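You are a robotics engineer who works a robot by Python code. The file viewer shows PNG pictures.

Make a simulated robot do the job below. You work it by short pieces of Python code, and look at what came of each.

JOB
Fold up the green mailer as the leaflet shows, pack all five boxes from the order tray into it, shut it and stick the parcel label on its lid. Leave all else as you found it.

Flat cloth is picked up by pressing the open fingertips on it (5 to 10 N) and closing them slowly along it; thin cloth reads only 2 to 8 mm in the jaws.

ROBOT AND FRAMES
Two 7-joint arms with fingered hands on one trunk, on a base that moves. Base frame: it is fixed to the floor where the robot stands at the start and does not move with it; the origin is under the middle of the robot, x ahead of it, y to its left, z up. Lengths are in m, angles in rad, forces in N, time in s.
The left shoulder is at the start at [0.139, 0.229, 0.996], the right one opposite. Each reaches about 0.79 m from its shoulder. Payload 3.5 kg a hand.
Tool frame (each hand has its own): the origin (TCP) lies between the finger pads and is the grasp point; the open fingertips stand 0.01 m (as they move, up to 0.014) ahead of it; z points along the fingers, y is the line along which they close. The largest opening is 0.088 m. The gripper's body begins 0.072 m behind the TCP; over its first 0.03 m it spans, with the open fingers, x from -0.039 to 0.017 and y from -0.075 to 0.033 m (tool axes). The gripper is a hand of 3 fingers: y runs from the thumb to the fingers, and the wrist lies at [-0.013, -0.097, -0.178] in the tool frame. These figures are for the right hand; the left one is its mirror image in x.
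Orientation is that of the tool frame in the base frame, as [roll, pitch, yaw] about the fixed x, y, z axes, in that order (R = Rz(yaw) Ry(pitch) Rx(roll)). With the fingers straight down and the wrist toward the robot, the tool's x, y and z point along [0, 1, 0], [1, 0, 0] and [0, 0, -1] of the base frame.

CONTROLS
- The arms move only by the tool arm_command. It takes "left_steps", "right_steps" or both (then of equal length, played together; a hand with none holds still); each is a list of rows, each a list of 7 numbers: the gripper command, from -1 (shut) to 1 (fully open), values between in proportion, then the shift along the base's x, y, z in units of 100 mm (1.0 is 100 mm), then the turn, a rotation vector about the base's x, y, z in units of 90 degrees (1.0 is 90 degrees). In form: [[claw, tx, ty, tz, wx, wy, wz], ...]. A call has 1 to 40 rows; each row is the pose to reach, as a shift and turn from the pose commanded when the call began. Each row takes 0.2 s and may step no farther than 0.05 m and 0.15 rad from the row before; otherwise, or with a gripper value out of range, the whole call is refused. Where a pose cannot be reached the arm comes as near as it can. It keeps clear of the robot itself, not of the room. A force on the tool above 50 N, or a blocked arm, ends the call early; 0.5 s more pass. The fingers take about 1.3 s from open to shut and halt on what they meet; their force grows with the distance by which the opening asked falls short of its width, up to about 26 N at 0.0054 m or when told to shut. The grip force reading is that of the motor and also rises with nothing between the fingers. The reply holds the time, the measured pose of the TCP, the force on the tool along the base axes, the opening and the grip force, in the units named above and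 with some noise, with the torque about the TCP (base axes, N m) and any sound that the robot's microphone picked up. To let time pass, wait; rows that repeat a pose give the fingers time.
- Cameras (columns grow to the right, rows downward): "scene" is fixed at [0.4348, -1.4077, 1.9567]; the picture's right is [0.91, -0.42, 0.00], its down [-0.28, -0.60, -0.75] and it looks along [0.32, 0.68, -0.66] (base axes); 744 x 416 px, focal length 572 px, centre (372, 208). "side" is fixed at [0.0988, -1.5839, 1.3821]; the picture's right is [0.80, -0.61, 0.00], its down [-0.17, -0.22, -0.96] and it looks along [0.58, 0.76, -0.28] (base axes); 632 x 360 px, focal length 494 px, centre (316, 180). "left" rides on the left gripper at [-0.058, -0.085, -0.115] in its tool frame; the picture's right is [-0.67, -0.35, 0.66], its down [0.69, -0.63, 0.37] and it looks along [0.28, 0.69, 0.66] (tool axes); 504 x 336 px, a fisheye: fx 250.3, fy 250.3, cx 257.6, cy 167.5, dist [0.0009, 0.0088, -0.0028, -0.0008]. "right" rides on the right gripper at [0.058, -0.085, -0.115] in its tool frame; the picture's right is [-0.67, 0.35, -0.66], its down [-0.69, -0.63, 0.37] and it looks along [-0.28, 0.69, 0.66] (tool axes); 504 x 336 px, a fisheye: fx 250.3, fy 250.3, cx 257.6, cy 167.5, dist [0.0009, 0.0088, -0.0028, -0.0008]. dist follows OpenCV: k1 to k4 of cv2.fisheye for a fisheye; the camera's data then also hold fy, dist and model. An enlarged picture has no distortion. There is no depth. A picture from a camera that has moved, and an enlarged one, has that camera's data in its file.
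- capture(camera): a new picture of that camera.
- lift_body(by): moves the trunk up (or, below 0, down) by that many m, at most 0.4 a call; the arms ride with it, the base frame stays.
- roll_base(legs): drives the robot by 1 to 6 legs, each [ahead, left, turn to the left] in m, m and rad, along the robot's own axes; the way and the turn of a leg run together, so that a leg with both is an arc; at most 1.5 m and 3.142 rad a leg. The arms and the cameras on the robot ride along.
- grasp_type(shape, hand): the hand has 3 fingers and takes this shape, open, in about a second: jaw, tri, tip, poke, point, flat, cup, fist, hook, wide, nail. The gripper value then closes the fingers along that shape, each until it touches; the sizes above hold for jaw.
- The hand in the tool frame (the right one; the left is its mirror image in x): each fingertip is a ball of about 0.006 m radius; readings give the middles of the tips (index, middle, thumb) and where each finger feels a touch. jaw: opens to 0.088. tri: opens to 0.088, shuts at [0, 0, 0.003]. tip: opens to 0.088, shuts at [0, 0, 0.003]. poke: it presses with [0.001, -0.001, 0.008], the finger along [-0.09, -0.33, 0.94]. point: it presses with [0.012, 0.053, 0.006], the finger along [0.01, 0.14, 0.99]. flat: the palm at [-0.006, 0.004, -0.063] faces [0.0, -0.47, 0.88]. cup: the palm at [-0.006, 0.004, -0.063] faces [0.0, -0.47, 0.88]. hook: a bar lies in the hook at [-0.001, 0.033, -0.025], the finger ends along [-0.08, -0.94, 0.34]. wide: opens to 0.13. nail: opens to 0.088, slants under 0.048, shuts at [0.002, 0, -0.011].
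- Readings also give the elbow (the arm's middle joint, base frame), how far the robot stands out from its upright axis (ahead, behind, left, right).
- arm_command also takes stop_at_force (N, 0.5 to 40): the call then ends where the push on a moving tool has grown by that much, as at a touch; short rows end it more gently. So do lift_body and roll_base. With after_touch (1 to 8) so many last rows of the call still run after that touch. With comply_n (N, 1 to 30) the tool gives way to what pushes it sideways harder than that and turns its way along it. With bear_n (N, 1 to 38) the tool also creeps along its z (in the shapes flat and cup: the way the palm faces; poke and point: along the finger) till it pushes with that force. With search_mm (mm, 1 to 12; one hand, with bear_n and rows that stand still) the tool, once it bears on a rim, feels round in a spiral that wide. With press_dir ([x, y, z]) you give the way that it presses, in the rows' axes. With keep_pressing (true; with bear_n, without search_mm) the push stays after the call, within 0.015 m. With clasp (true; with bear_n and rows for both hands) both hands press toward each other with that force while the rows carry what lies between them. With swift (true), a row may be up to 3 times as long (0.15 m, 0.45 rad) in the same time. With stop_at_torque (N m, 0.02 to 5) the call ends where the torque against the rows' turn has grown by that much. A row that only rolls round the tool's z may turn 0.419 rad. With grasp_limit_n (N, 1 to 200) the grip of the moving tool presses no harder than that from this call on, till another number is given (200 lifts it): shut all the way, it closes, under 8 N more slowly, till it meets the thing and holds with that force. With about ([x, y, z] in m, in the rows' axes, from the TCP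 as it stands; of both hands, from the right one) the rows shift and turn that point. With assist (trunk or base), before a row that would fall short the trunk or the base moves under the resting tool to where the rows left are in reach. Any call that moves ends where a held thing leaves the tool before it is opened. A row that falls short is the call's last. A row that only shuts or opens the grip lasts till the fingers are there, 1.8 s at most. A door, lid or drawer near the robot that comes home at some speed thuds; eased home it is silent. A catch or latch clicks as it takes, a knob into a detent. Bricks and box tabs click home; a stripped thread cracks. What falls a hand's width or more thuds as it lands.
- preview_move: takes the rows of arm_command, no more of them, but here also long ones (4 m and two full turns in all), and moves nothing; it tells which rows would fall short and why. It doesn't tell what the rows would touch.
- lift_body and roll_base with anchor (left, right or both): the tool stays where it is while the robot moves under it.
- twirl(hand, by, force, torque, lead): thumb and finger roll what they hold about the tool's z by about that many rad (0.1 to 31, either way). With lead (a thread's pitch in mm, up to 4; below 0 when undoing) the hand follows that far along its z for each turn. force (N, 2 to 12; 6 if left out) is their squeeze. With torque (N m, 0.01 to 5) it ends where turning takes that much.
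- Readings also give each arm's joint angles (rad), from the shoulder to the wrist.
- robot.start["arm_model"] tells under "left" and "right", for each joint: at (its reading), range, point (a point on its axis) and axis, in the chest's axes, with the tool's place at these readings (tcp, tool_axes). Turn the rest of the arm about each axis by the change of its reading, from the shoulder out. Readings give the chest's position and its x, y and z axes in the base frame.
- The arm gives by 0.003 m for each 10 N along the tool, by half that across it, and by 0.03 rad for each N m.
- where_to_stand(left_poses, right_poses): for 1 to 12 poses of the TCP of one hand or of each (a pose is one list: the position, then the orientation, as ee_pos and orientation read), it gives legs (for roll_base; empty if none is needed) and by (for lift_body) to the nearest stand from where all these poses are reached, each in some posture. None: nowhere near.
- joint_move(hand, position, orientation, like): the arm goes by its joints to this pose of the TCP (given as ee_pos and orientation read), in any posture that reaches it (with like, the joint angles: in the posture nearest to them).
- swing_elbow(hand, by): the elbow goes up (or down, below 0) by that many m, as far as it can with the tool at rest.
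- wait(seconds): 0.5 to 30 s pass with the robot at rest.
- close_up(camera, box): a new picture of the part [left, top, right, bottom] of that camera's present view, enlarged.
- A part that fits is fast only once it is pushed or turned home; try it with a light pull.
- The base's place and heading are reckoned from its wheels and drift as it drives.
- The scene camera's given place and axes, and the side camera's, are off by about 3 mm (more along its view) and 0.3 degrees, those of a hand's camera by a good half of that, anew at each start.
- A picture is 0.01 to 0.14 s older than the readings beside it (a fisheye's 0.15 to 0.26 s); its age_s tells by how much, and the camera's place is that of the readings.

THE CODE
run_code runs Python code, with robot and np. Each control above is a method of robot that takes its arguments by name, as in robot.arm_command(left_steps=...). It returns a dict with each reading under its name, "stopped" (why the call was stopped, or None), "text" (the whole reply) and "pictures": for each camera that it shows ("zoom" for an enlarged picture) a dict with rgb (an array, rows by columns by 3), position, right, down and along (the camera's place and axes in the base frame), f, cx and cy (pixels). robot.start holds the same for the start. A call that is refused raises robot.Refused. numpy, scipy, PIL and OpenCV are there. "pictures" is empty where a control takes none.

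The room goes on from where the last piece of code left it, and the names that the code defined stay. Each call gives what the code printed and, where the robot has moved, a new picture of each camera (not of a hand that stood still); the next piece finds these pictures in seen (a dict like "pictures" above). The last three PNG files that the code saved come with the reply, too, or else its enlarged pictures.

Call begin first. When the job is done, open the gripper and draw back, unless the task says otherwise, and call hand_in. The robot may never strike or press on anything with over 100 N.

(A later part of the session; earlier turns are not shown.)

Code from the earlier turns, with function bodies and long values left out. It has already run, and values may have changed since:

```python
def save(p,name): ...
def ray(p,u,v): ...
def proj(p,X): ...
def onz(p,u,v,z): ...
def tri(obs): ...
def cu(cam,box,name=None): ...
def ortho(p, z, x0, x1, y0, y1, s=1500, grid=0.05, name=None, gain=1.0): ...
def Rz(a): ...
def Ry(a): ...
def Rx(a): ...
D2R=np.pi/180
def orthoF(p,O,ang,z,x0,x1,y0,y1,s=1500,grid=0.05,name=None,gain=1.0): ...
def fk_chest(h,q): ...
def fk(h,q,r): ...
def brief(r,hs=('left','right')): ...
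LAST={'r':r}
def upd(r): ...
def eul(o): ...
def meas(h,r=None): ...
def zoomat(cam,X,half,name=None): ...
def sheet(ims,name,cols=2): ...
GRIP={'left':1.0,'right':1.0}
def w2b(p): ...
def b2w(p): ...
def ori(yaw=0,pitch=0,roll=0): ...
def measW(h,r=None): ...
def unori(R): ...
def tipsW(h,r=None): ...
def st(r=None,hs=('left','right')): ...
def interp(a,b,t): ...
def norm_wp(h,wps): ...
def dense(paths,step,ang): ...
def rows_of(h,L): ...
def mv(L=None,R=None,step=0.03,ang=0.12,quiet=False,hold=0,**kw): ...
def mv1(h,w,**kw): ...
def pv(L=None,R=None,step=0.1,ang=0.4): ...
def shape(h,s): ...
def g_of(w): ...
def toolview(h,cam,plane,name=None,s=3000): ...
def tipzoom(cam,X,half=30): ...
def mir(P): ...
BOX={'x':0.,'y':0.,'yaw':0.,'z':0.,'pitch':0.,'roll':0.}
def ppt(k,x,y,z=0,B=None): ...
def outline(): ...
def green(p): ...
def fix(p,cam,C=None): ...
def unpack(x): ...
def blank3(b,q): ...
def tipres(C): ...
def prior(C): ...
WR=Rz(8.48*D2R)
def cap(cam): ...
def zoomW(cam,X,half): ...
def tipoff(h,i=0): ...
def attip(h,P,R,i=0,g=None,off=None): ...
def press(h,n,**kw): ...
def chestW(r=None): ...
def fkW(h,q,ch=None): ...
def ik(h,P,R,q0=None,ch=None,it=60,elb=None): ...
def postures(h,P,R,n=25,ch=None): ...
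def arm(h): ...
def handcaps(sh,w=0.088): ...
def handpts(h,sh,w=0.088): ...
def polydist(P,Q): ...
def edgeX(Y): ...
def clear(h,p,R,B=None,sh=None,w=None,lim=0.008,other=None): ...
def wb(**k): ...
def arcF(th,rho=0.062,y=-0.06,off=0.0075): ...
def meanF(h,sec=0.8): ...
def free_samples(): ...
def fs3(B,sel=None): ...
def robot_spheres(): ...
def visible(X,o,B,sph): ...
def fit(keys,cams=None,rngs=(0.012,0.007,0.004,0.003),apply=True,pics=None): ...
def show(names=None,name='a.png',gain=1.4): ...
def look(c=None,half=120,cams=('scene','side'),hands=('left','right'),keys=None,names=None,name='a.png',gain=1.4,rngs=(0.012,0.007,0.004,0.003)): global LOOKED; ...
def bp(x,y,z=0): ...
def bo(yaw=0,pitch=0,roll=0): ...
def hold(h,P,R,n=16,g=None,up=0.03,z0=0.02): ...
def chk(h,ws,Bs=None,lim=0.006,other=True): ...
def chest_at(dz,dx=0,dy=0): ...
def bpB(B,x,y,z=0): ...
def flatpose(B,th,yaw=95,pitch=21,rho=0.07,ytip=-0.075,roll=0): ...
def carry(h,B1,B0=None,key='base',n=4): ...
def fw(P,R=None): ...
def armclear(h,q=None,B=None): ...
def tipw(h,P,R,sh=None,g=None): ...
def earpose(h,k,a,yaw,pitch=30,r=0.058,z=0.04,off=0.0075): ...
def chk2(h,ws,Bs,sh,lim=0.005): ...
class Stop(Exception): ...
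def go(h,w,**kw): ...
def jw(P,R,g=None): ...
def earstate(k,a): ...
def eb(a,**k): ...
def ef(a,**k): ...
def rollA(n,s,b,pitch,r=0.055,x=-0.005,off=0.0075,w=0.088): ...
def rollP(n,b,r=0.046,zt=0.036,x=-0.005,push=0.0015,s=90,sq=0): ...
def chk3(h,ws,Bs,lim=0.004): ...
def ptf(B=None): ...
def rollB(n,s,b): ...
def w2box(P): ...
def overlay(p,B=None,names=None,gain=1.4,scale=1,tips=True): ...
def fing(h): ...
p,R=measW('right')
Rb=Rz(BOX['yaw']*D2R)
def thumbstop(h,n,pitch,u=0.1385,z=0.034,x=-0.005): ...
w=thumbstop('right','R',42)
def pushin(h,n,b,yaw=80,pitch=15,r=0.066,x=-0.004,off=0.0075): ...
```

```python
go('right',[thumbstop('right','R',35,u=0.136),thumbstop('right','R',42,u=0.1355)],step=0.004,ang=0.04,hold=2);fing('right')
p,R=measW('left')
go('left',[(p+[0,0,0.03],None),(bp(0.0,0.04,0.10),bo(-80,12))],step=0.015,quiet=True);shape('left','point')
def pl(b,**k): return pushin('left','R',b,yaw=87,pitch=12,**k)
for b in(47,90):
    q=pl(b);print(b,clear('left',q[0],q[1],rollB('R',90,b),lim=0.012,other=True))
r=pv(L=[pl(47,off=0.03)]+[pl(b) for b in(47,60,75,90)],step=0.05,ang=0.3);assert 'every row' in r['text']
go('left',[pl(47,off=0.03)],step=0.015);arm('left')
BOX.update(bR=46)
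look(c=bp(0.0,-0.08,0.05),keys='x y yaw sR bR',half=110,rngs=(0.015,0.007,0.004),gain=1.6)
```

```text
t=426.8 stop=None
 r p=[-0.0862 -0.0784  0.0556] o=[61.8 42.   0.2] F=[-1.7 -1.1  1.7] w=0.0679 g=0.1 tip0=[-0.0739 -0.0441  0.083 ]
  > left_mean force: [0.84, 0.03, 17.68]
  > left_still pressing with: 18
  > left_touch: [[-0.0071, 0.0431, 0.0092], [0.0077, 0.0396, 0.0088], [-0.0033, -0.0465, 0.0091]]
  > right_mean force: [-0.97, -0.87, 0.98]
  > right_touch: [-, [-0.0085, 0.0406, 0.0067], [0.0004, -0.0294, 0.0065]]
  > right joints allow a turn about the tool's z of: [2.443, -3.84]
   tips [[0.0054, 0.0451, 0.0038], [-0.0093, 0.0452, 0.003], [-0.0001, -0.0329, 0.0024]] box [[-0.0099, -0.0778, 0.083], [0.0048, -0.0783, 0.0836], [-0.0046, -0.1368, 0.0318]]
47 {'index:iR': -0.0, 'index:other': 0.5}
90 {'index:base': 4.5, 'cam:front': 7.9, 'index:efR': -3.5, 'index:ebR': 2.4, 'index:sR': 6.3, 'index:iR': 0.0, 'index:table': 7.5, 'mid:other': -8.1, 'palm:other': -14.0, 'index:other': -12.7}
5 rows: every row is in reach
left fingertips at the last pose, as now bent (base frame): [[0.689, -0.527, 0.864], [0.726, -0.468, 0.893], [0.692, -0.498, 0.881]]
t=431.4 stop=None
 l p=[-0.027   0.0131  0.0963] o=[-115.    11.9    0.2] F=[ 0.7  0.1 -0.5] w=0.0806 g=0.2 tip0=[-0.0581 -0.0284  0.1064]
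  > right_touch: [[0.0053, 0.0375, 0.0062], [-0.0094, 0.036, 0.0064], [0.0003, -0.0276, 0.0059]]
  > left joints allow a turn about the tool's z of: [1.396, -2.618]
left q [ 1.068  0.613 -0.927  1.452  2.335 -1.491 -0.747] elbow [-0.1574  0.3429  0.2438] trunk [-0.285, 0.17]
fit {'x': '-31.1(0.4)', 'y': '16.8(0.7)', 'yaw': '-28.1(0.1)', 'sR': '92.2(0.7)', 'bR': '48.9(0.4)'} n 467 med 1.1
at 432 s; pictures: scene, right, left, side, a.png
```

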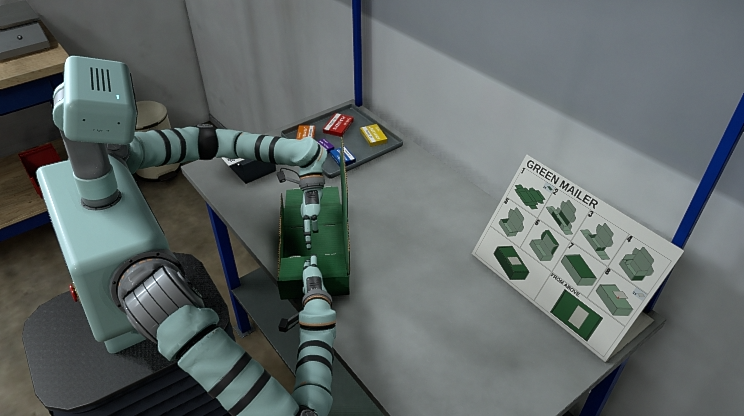

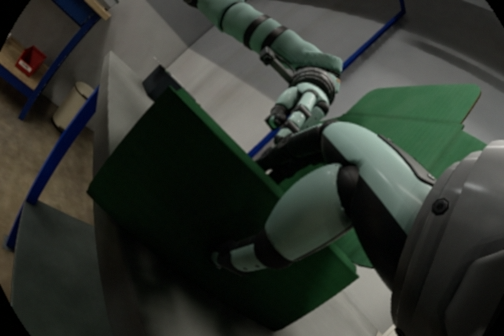

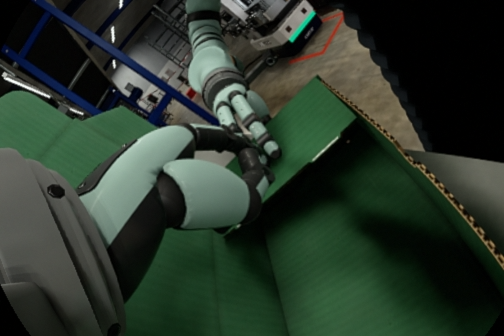

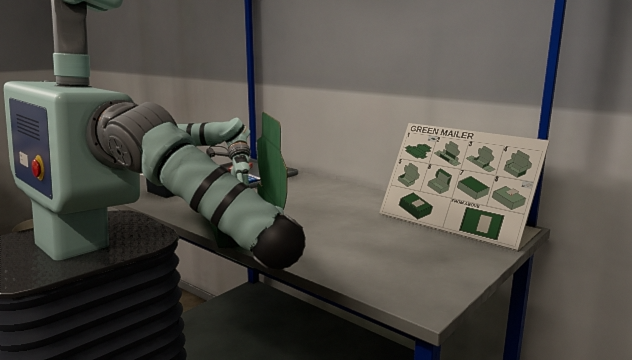

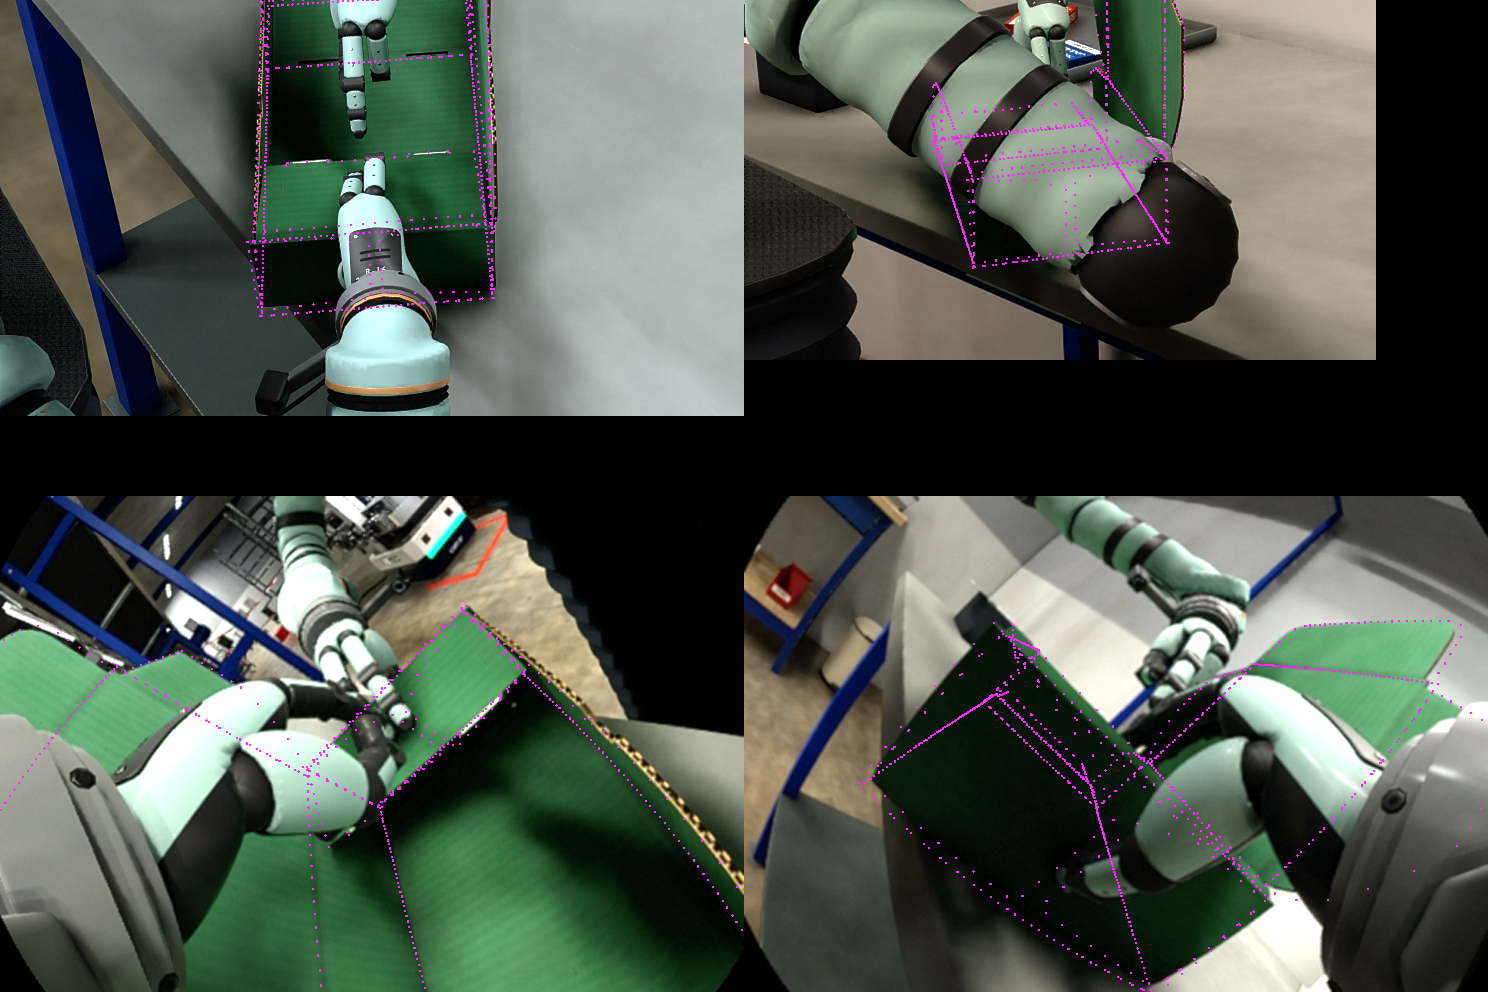

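```python
Pl=ppt('iR',-0.004,-0.2143-0.065,-0.0075);print(w2box(Pl));fing('right')
BOX.update(x=-0.0287,y=0.0205,sR=90);print(w2box(Pl),w2box(ppt('iR',-0.004,-0.2143-0.065,-0.0075,rollB('R',90,49))))
def pl(b,**k): return pushin('left','R',b,yaw=87,pitch=12,r=0.064,**k)
go('left',[pl(49,off=0.012),pl(50),pl(56)],step=0.004,stop_at_force=7);print(meanF('left'))
go('right',[thumbstop('right','R',a,u=0.136) for a in(52,62)],step=0.005,ang=0.05)
go('left',[pl(62),pl(68)],step=0.004,stop_at_force=8);print(meanF('left'),meanF('right'));fing('left');fing('right')
BOX.update(bR=68)
look(c=bp(0.0,-0.08,0.05),keys='x y yaw sR bR',half=110,rngs=(0.012,0.007,0.004),gain=1.6,apply=True) if False else look(c=bp(0.0,-0.08,0.05),half=110,gain=1.6)
```

```text
[-0.004  -0.0568  0.0796]
   tips [[0.0048, 0.0408, 0.0036], [-0.0092, 0.0404, 0.0028], [-0.0001, -0.0319, 0.0031]] box [[-0.0062, -0.0759, 0.0804], [0.0078, -0.0767, 0.0807], [-0.0014, -0.1302, 0.0322]]
[-0.0044 -0.0612  0.0796] [-0.004  -0.0598  0.082 ]
t=434.5 stop=None
 l p=[-0.0285  0.0092  0.0548] o=[-115.    12.    -0.4] F=[-0.7  0.7  1.4] w=0.0000 g=0.1 tip0=[-0.0602 -0.0313  0.0653]
  > left_touch: [[-0.0122, 0.0524, 0.0052], -, -]
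  > right_touch: [-, -, [0.0003, -0.0262, 0.0058]]
  > left joints allow a turn about the tool's z of: [3.316, -2.618]
[0.   0.01 0.64]
t=438.2 stop=None
 r p=[-0.0929 -0.0861  0.0667] o=[63.1 62.  -1.2] F=[-0.1  0.  -0.3] w=0.0671 g=0.0 tip0=[-0.0875 -0.0648  0.0998]
  > left_touch: [[-0.0116, 0.0544, 0.0057], -, -]
  > right joints allow a turn about the tool's z of: [2.443, -3.316]
t=440.3 stop=None
 l p=[-0.0342 -0.0015  0.0318] o=[-115.1   12.1    0.1] F=[-0.6  0.6  1.5] w=0.0807 g=0.1 tip0=[-0.066  -0.0398  0.0425]
  > left_touch: [[-0.0083, 0.0552, 0.0048], -, -]
  > left joints allow a turn about the tool's z of: [3.316, -2.793]
[0.01 0.67 1.4 ] [-0.25 -0.05  0.03]
   tips [[-0.0117, 0.0527, 0.0003], [0.0082, -0.0056, -0.0479], [-0.0152, 0.0262, -0.0235]] box [[-0.0032, -0.0741, 0.0425], [0.0129, -0.0059, 0.0774], [-0.0084, -0.0434, 0.0601]]
   tips [[0.0049, 0.0393, 0.0033], [-0.0089, 0.0399, 0.0028], [-0.0006, -0.0415, 0.0018]] box [[-0.0119, -0.1019, 0.0993], [0.0019, -0.102, 0.1002], [-0.0056, -0.1411, 0.0287]]
at 442 s; pictures: scene, right, left, side, a.png
```

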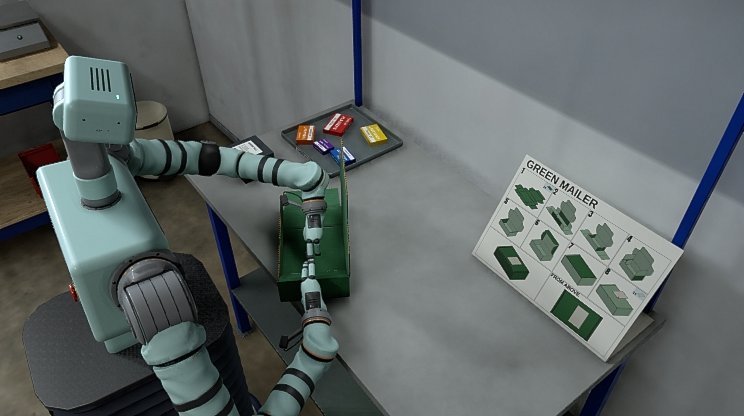

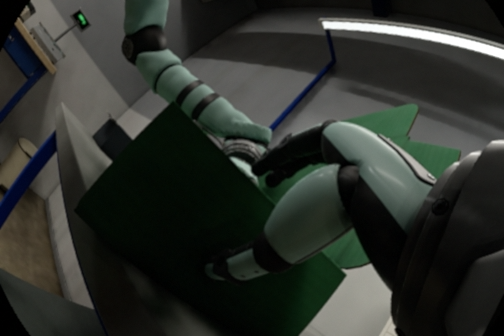

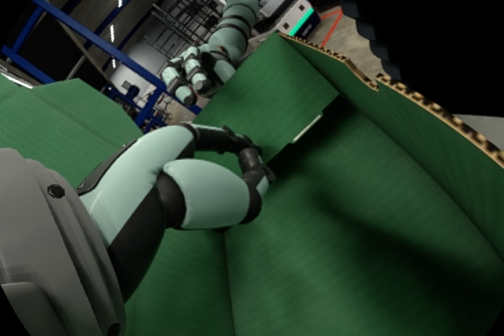

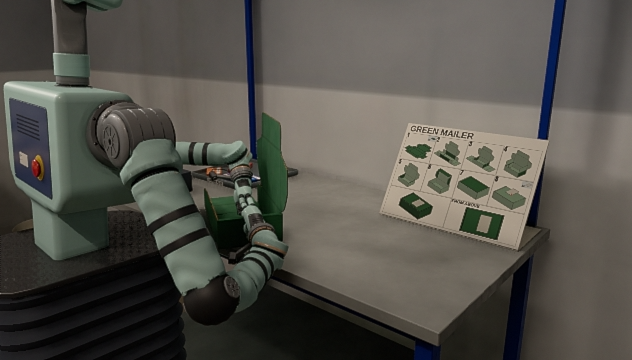

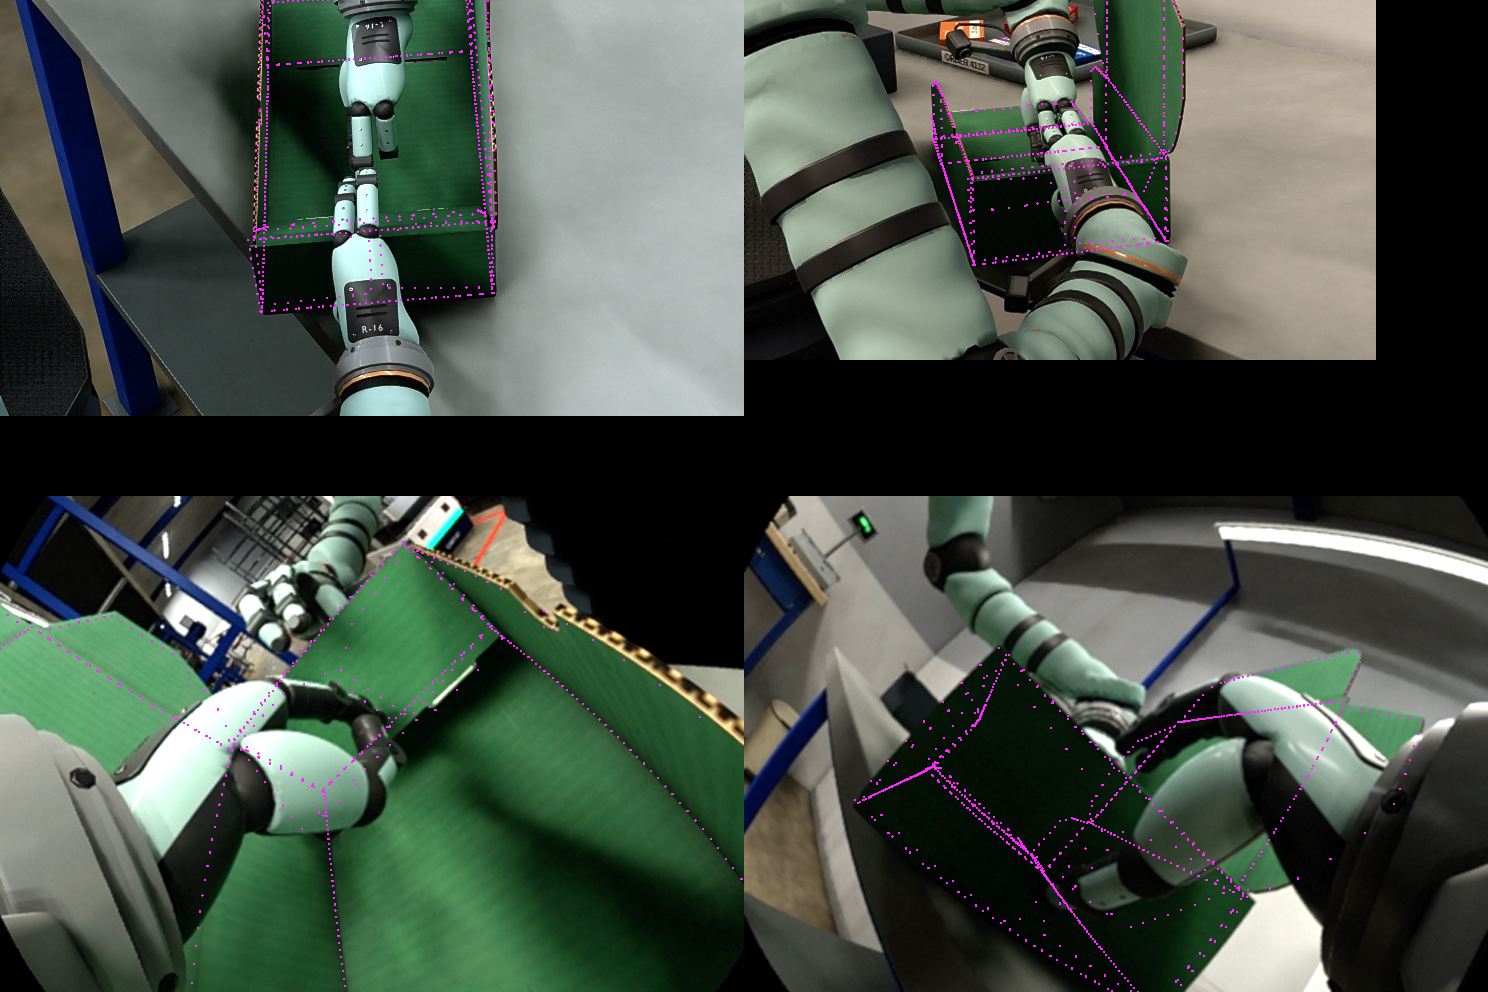

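```python
go('right',[thumbstop('right','R',62,u=0.1365,z=0.028)],step=0.002);fing('right')
go('left',[pl(74),pl(79),pl(83)],step=0.003,stop_at_force=10);print(meanF('left'),meanF('right'));fing('left');fing('right')
BOX.update(bR=82)
look(c=bp(0.0,-0.08,0.05),half=110,gain=1.8)
```

```text
t=443.0 stop=None
 r p=[-0.0914 -0.0822  0.066 ] o=[61.9 62.   0.1] F=[-1.6 -1.6  1.1] w=0.0676 g=0.0 tip0=[-0.0857 -0.0611  0.0991]
  > left_touch: [[-0.0098, 0.0563, 0.0034], -, -]
  > right_touch: [-, -, [-0.0008, -0.0387, 0.0076]]
  > right joints allow a turn about the tool's z of: [2.443, -3.491]
   tips [[0.0049, 0.0393, 0.0033], [-0.0089, 0.0399, 0.0028], [-0.0006, -0.0415, 0.0018]] box [[-0.0119, -0.0988, 0.0991], [0.0019, -0.0989, 0.0999], [-0.0064, -0.1381, 0.0285]]
t=446.3 stop=None
 l p=[-0.0474 -0.024   0.009 ] o=[-115.5   12.1    0.1] F=[2.2 4.8 2.7] w=0.0805 g=0.0 tip0=[-0.0785 -0.064   0.0177]
  > left_touch: [[-0.0083, 0.0554, 0.0053], -, -]
  > right_touch: [-, -, [-0.0006, -0.0389, 0.0071]]
  > left joints allow a turn about the tool's z of: [3.316, -2.793]
[2.36 3.56 2.23] [-2.17 -3.24  0.66]
   tips [[-0.0112, 0.0518, -0.0002], [0.0082, -0.0056, -0.0479], [-0.0152, 0.0262, -0.0235]] box [[-0.0035, -0.0972, 0.0185], [0.0126, -0.0304, 0.0534], [-0.009, -0.0676, 0.036]]
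   tips [[0.0053, 0.0399, 0.0032], [-0.0089, 0.0399, 0.0028], [0.0001, -0.0417, 0.0028]] box [[-0.0119, -0.0999, 0.0983], [0.0023, -0.1002, 0.0985], [-0.0067, -0.1387, 0.0265]]
at 448 s; pictures: scene, left, side, a.png
```

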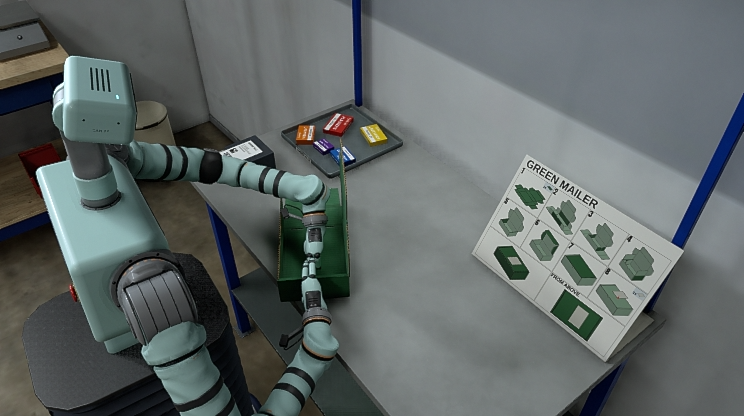

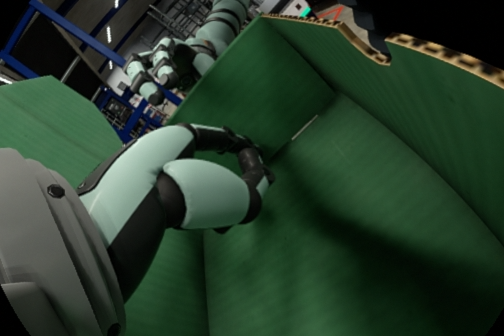

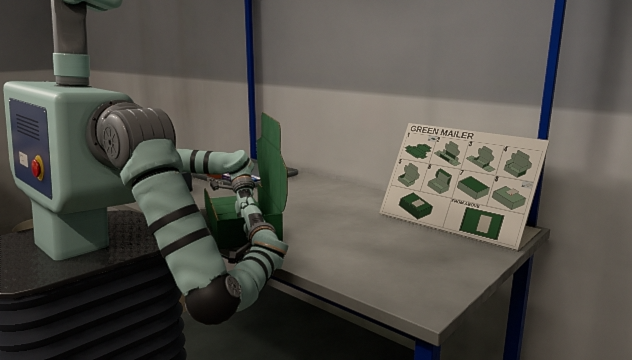

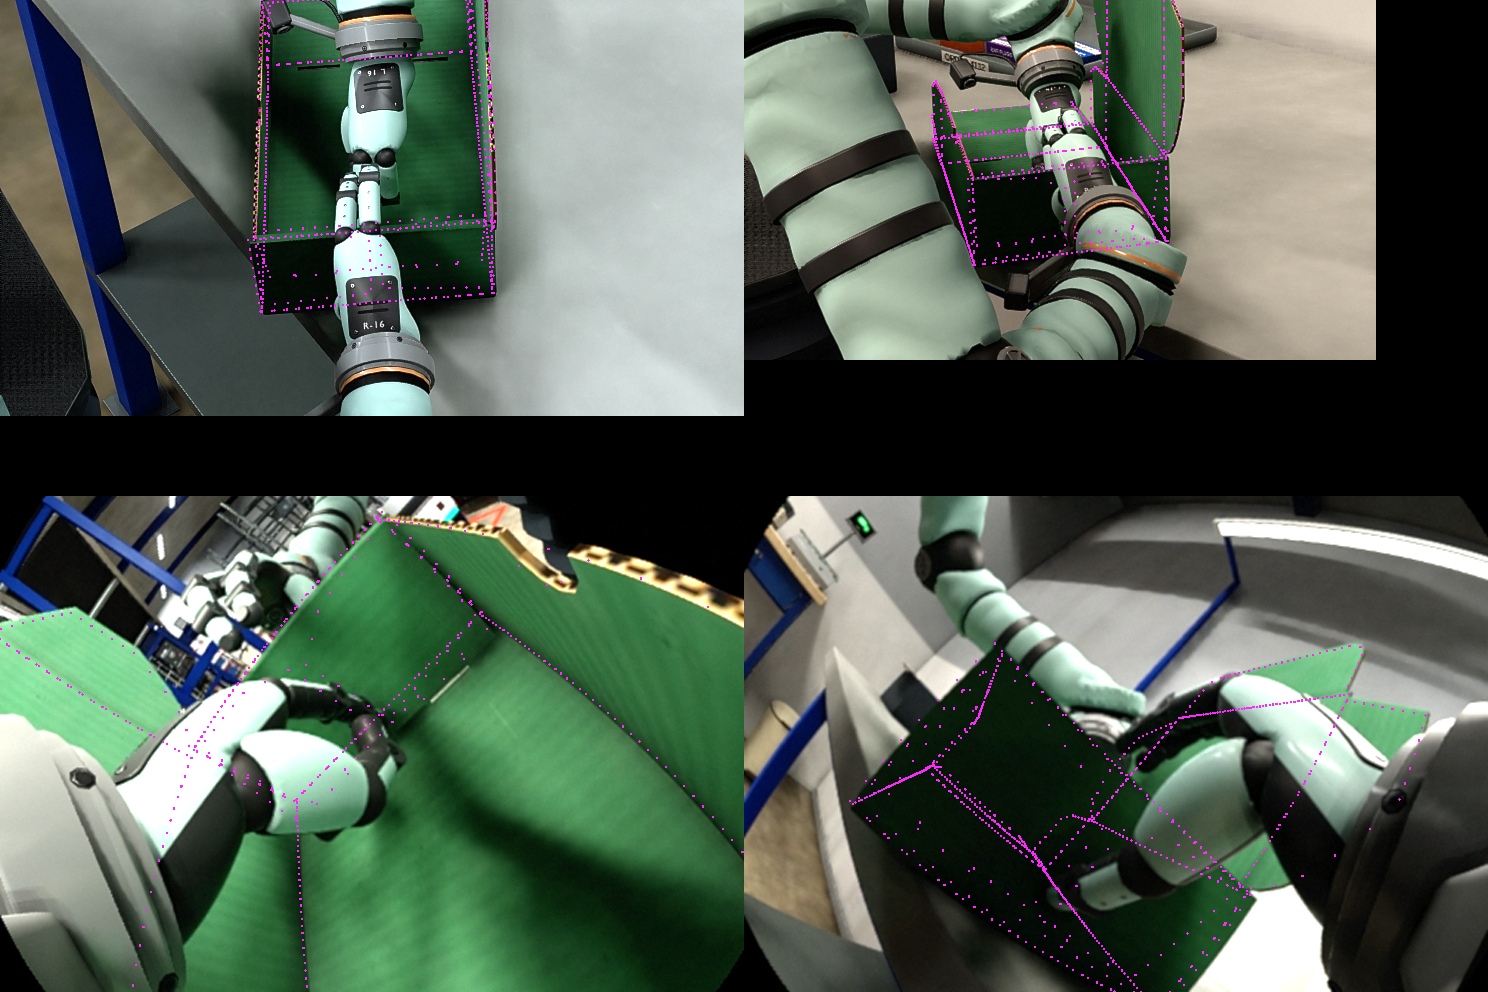

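```python
Rb=Rz(BOX['yaw']*D2R);p0,R0_=measW('left')
for k in range(1,9):
    r=mv(L=[(p0+Rb@[0,-0.003*k,-0.0002*k],R0_)],step=0.0015,hold=2,quiet=True)
    F=np.array(r['left_mean force'])@WR@Rb;snd=[l for l in r['text'].split('\n') if 'sound' in l or 'click' in l]
    print(k,np.round(F,1),w2box(tipsW('left')[0]),w2box(tipsW('right')[2]),snd,r['stopped'])
    if snd or r['stopped'] or np.linalg.norm(F)>18: break
look(c=bp(0.0,-0.08,0.05),half=110,gain=1.8)
```

```text
1 [-0.3  6.6  1.7] [-0.0037 -0.0997  0.0173] [-0.0063 -0.1397  0.0274] [] None
2 [-0.2 10.5  3.7] [-0.0045 -0.1013  0.02  ] [-0.0074 -0.14    0.0287] [] None
3 [-0.6 13.9  5.7] [-0.0031 -0.1057  0.0192] [-0.0059 -0.1409  0.0275] [] None
4 [-1.  15.9  5.9] [-0.0025 -0.1097  0.0183] [-0.0065 -0.1406  0.0281] [] None
5 [ 0.5 16.8  9.9] [-0.0041 -0.1117  0.0186] [-0.0063 -0.1404  0.0278] [] None
at 456 s; pictures: scene, left, side, a.png
```

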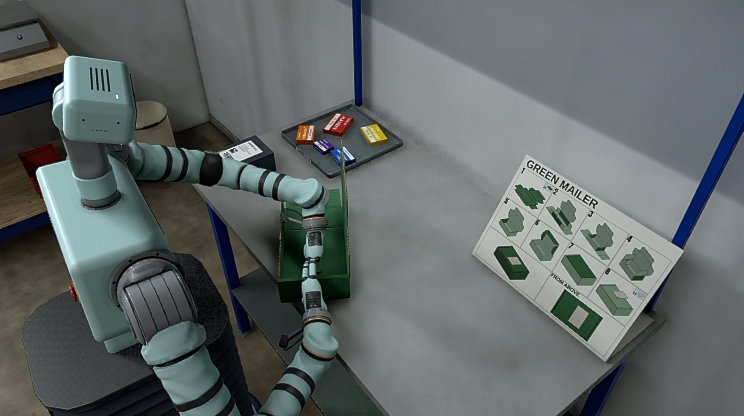

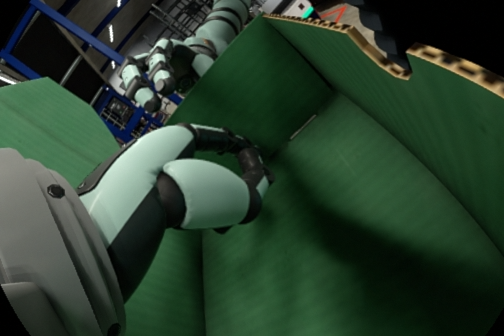

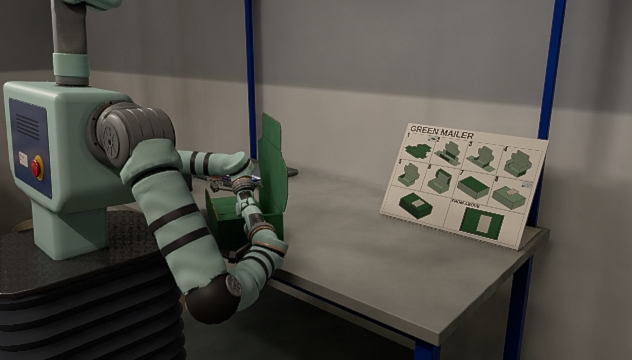

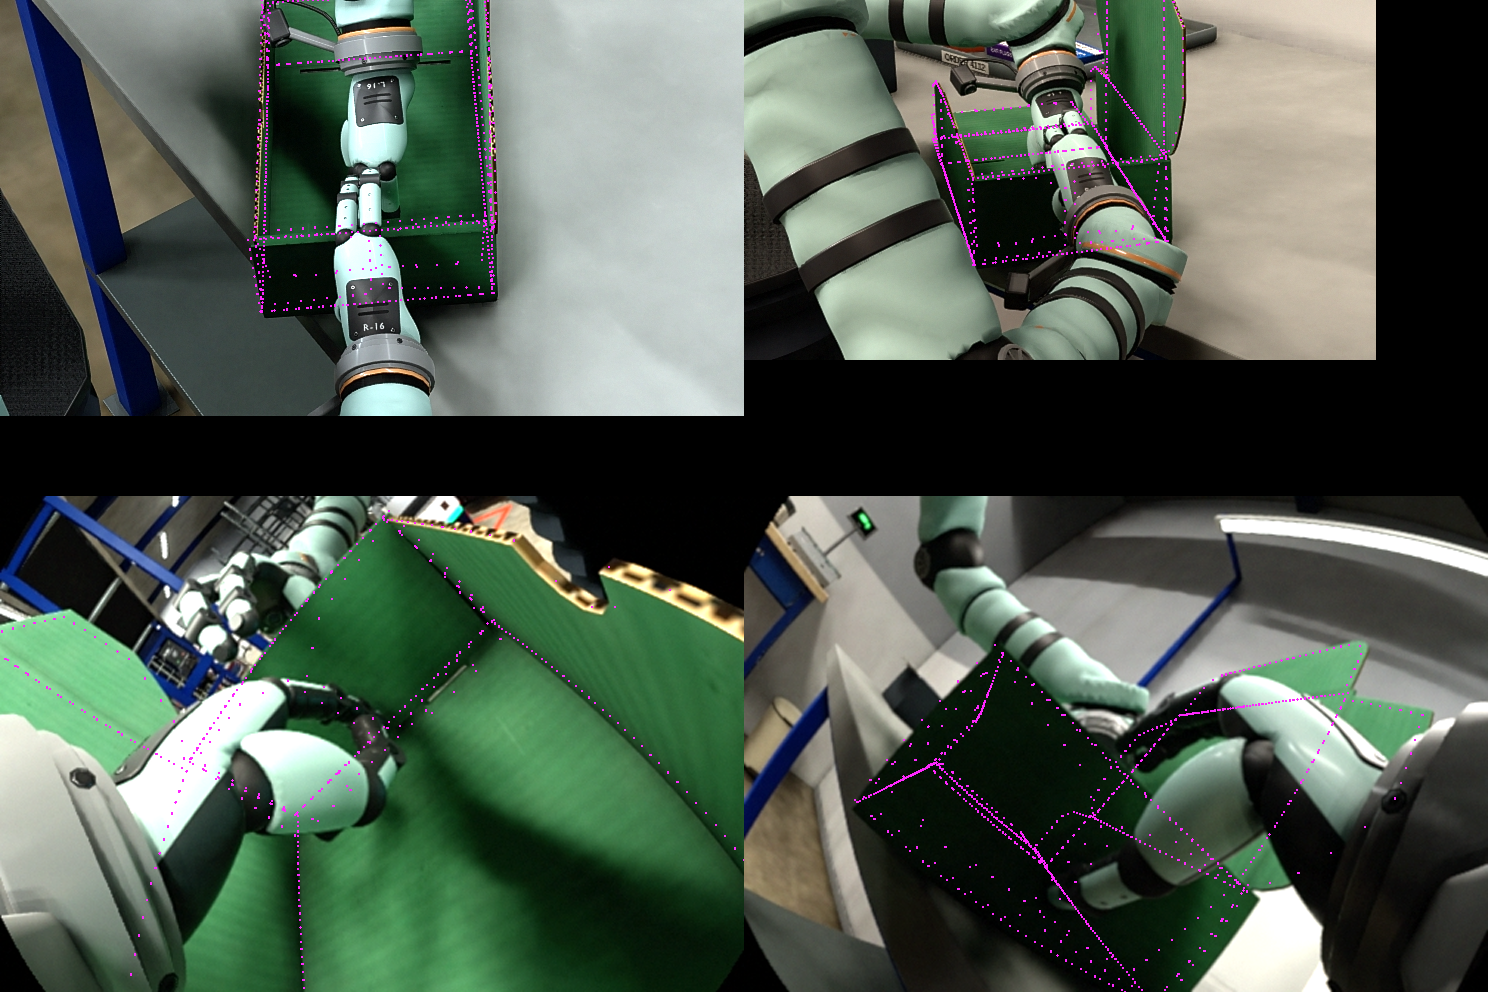

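```python
def steps(h,d,n,fmax=27):
    Rb=Rz(BOX['yaw']*D2R)
    for k in range(n):
        r=upd(robot.arm_command(**{h+'_steps':[[GRIP[h],*map(float,WR@Rb@np.array(d)*10*t),0,0,0] for t in(0.5,1,1,1)]}))
        F=np.array(r[h+'_mean force'])@WR@Rb;snd=[l for l in r['text'].split('\n') if 'sound' in l or 'click' in l or 'heard' in l]
        print(k,np.round(F,1),w2box(tipsW('left')[0]),w2box(tipsW('right')[2 if h=='left' else 0]),w2box(tipsW('left')[2]) if h=='right' else '',snd,r['stopped'])
        if snd or r['stopped'] or np.linalg.norm(F)>fmax: break
    return r
r=steps('left',[0,-0.002,0.0004],8)
look(c=bp(0.0,-0.08,0.05),half=110,gain=1.8)
```

```text
0 [ 0.8 13.   5.1] [-0.0062 -0.1156  0.0178] [-0.0071 -0.1412  0.0272]  [] None
1 [-0.  11.   2.7] [-0.0058 -0.1194  0.0173] [-0.0055 -0.1407  0.0284]  [] None
2 [-0.2 10.5  3.8] [-0.0046 -0.1183  0.0182] [-0.0057 -0.14    0.0269]  [] None
3 [ 0.2 11.7  2.8] [-0.0052 -0.1211  0.0153] [-0.006  -0.1398  0.0271]  ['heard: click, click'] None
at 460 s; pictures: scene, left, side, a.png
```

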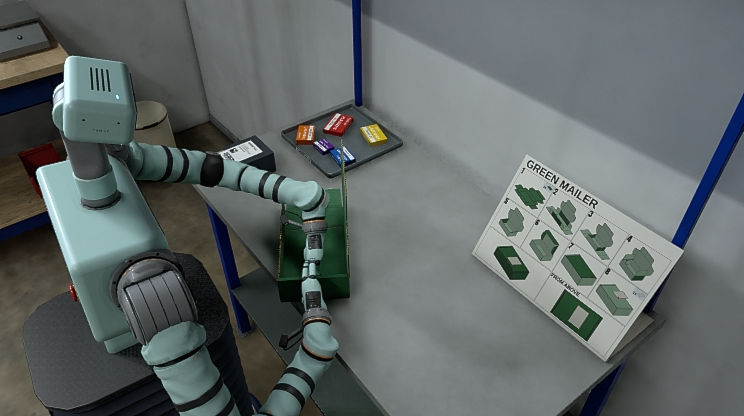

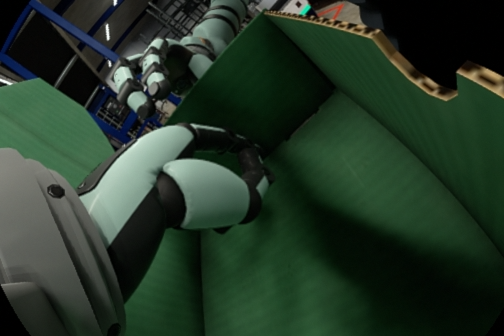

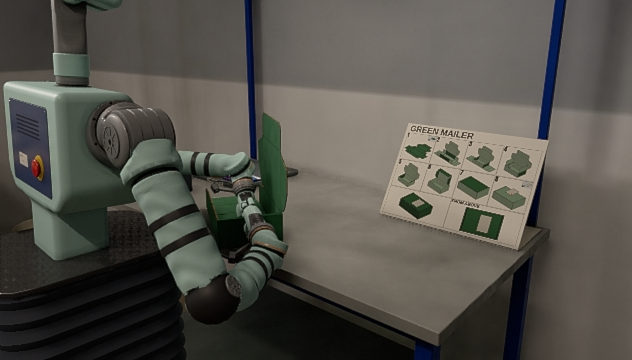

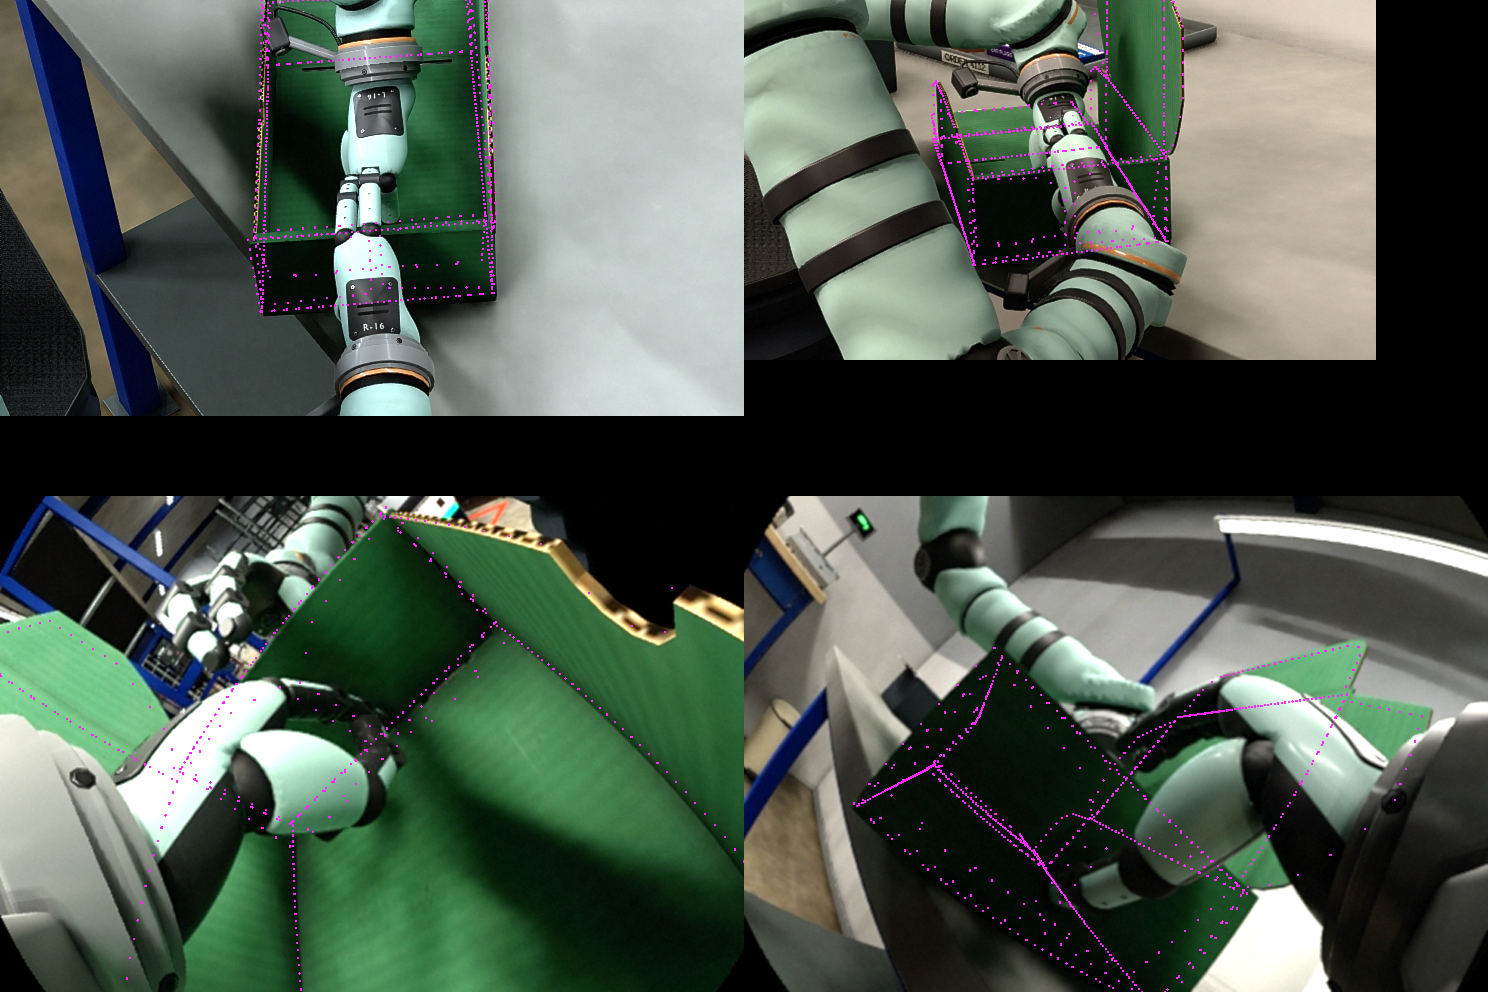

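```python
p,R=measW('left');go('left',[(p+Rb@[0,0.012,0.001],None),(p+Rb@[0,0.05,0.02],None)],step=0.005)
p,R=measW('right');go('right',[(p+Rb@[0,-0.02,0.005],None),(p+Rb@[0,-0.07,0.04],bo(90,40))],step=0.01)
BOX.update(bR=90,tR=90,iR=90,ebR=90,efR=90)
look(c=bp(0.0,-0.03,0.05),keys='x y yaw sR front back lid',half=130,gain=1.6)
a=zoomW('left',bp(-0.045,-0.122,0.003),70);sheet([overlay(a,names=[],gain=2.2)],'b.png',1)
```

```text
t=463.0 stop=None
 l p=[-0.0356 -0.0012  0.0257] o=[-115.1   11.2    0.2] F=[-0.7 -0.1  0. ] w=0.0000 g=0.1 tip0=[-0.0675 -0.0438  0.0363]
  > left joints allow a turn about the tool's z of: [3.316, -2.793]
  > heard: click, click, click, click
t=465.5 stop=None
 r p=[-0.124  -0.1427  0.104 ] o=[61.7 39.8  0.1] F=[ 0.4 -0.8 -0.1] w=0.0672 g=0.1 tip0=[-0.1131 -0.1114  0.1271]
  > right joints allow a turn about the tool's z of: [0.873, -3.665]
fit {'x': '-24.3(0.4)', 'y': '19.7(0.4)', 'yaw': '-30.5(0.1)', 'sR': '91.1(0.6)', 'front': '91.1(0.5)', 'back': '87.3(0.5)', 'lid': '2.7(0.6)'} n 553 med 0.83
at 465 s; pictures: scene, right, left, side, a.png, b.png
```

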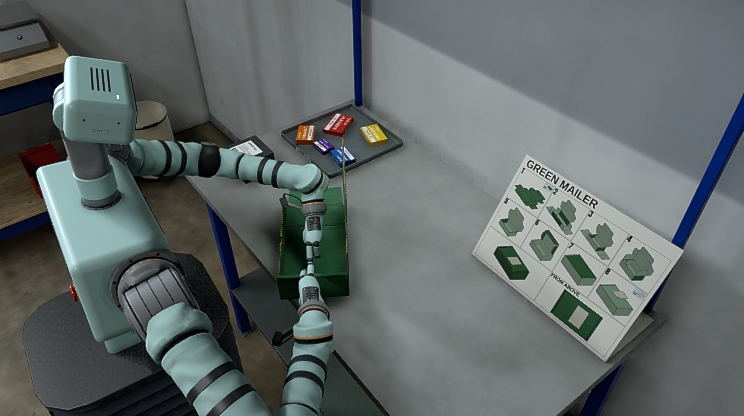

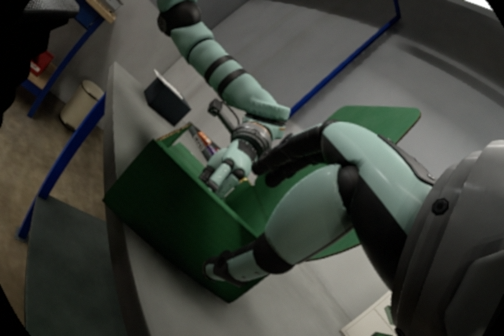

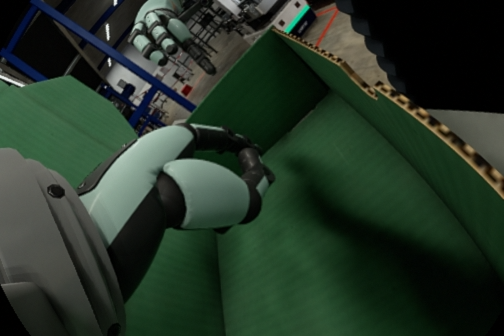

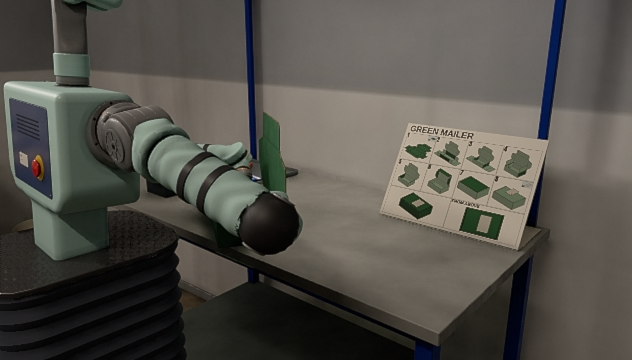

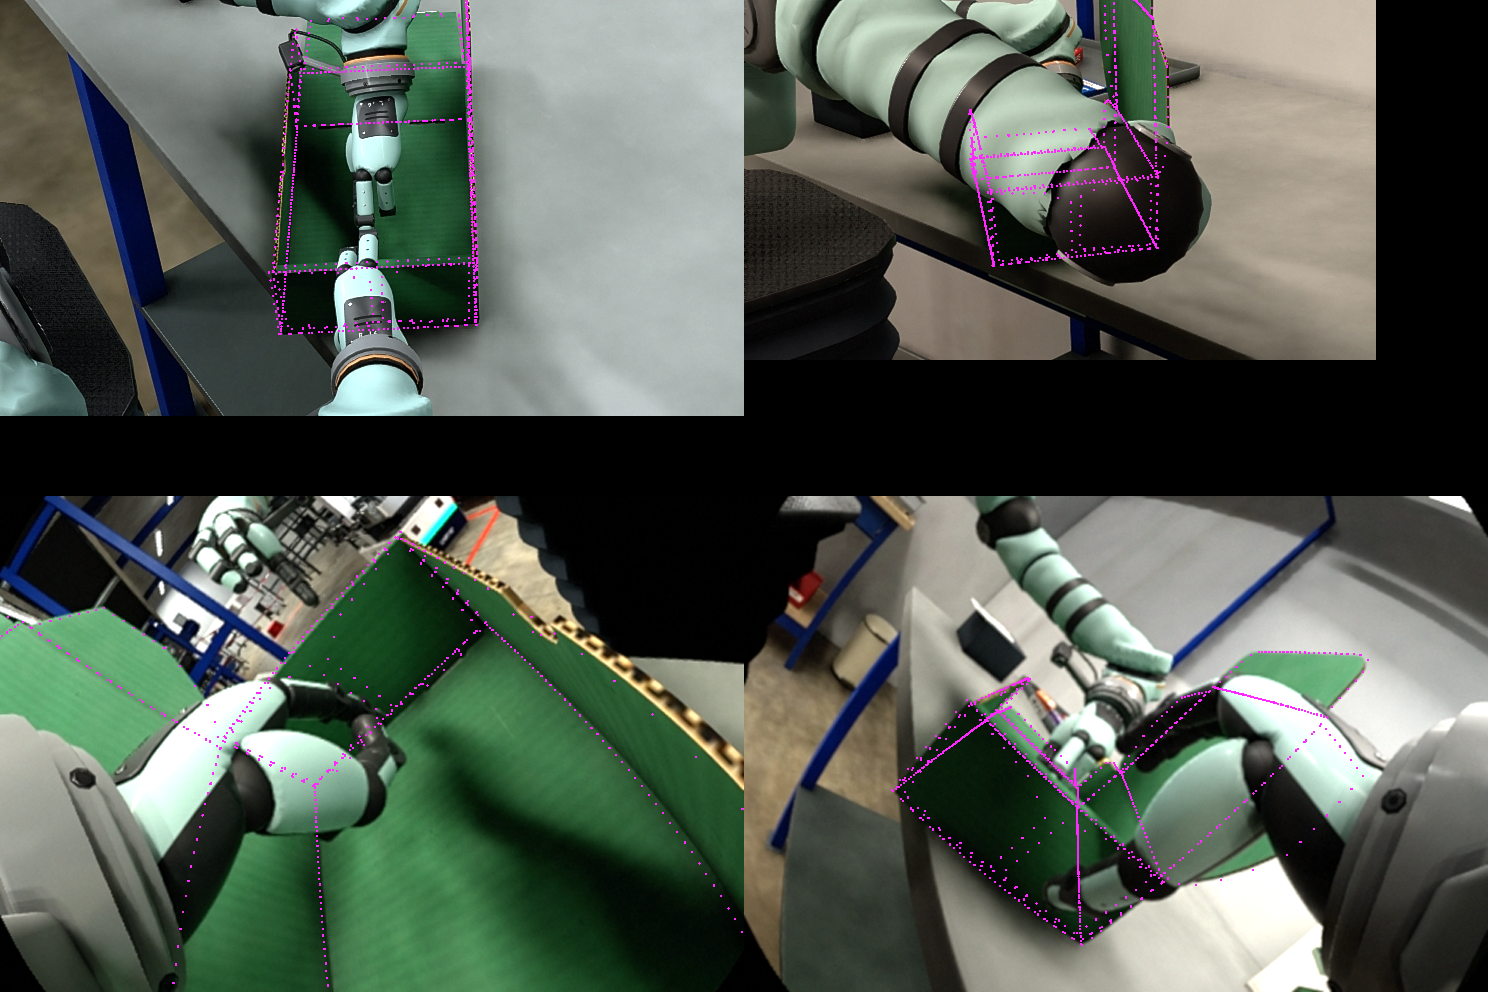

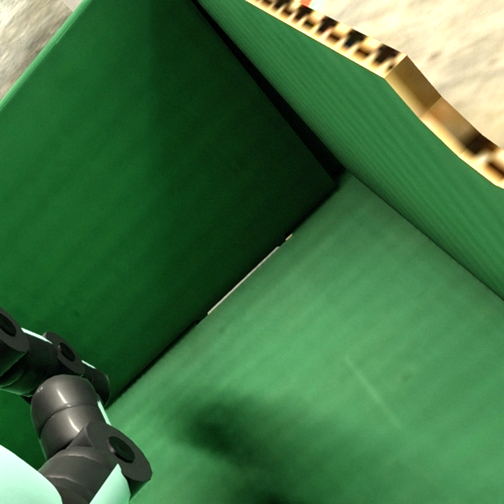

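```python
p,R=measW('left')
W=[(bp(-0.005,0.0,0.12),bo(-85,12)),([-0.06,0.2,0.2],ori(-70,10)),([-0.08,0.3,0.2],ori(-55,10))]
chk('left',W,lim=0.02);pv(L=W,step=0.04,ang=0.15);go('left',W,quiet=True);arm('left')
Rg=bo(90,0)
W=[(bp(0,-0.15,0.135),bo(90,15),g_of(0.04)),(bp(0,-0.127,0.11),Rg),(bp(0,-0.127,0.04),Rg)]
chk('right',[(w[0],w[1],g_of(0.04)) for w in W],lim=0.012)
go('right',W[:2],quiet=True,hold=2);go('right',W[2:],step=0.012,stop_at_force=4,quiet=True)
go('right',[(None,None,-1)],grasp_limit_n=26,hold=3);fing('right')
B1=wb(x=-0.045,y=-0.012,yaw=30)
pv(R=carry('right',B1,n=6),step=0.04,ang=0.2)
look(c=bp(0.0,0.0,0.05),keys='x y yaw',half=150,gain=1.5)
```

```text
12 rows: every row is in reach
left fingertips at the last pose, as now bent (base frame): [[0.666, -0.195, 1.06], [0.634, -0.134, 1.097], [0.642, -0.176, 1.078]]
left q [ 0.271  1.906 -0.384  2.157  2.52  -0.618 -0.665] elbow [-0.3895  0.5277  0.4472] trunk [-0.285, 0.17]
t=478.2 stop=None
 r p=[-0.0888 -0.0897  0.0386] o=[59.7  0.1  0.1] F=[-0.2 -0.8 -0.5] w=0.0068 g=26.1 tip0=[-0.0899 -0.0819  0.0371]
  > left_mean force: [-0.17, -0.1, -0.07]
  > right_mean force: [-0.05, -0.11, -0.04]
  > right_touch: [[0.0048, 0.0042, 0.0021], [-0.0104, 0.0037, 0.0025], [0.0001, -0.0046, 0.0011]]
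  > right joints allow a turn about the tool's z of: [1.396, -4.014]
   tips [[0.0049, 0.0062, 0.0015], [-0.0101, 0.0073, 0.0028], [0.0004, -0.0082, 0.0013]] box [[-0.0051, -0.1208, 0.0371], [0.0099, -0.1196, 0.0358], [-0.0005, -0.1352, 0.0373]]
6 rows: every row is in reach
right fingertips at the last pose, as now bent (base frame): [[0.789, -0.55, 0.888], [0.8, -0.54, 0.888], [0.803, -0.56, 0.889]]
fit {'x': '-25.4(0.2)', 'y': '19.4(0.3)', 'yaw': '-29.7(0.1)'} n 938 med 0.93
at 478 s; pictures: scene, right, left, side, a.png
```

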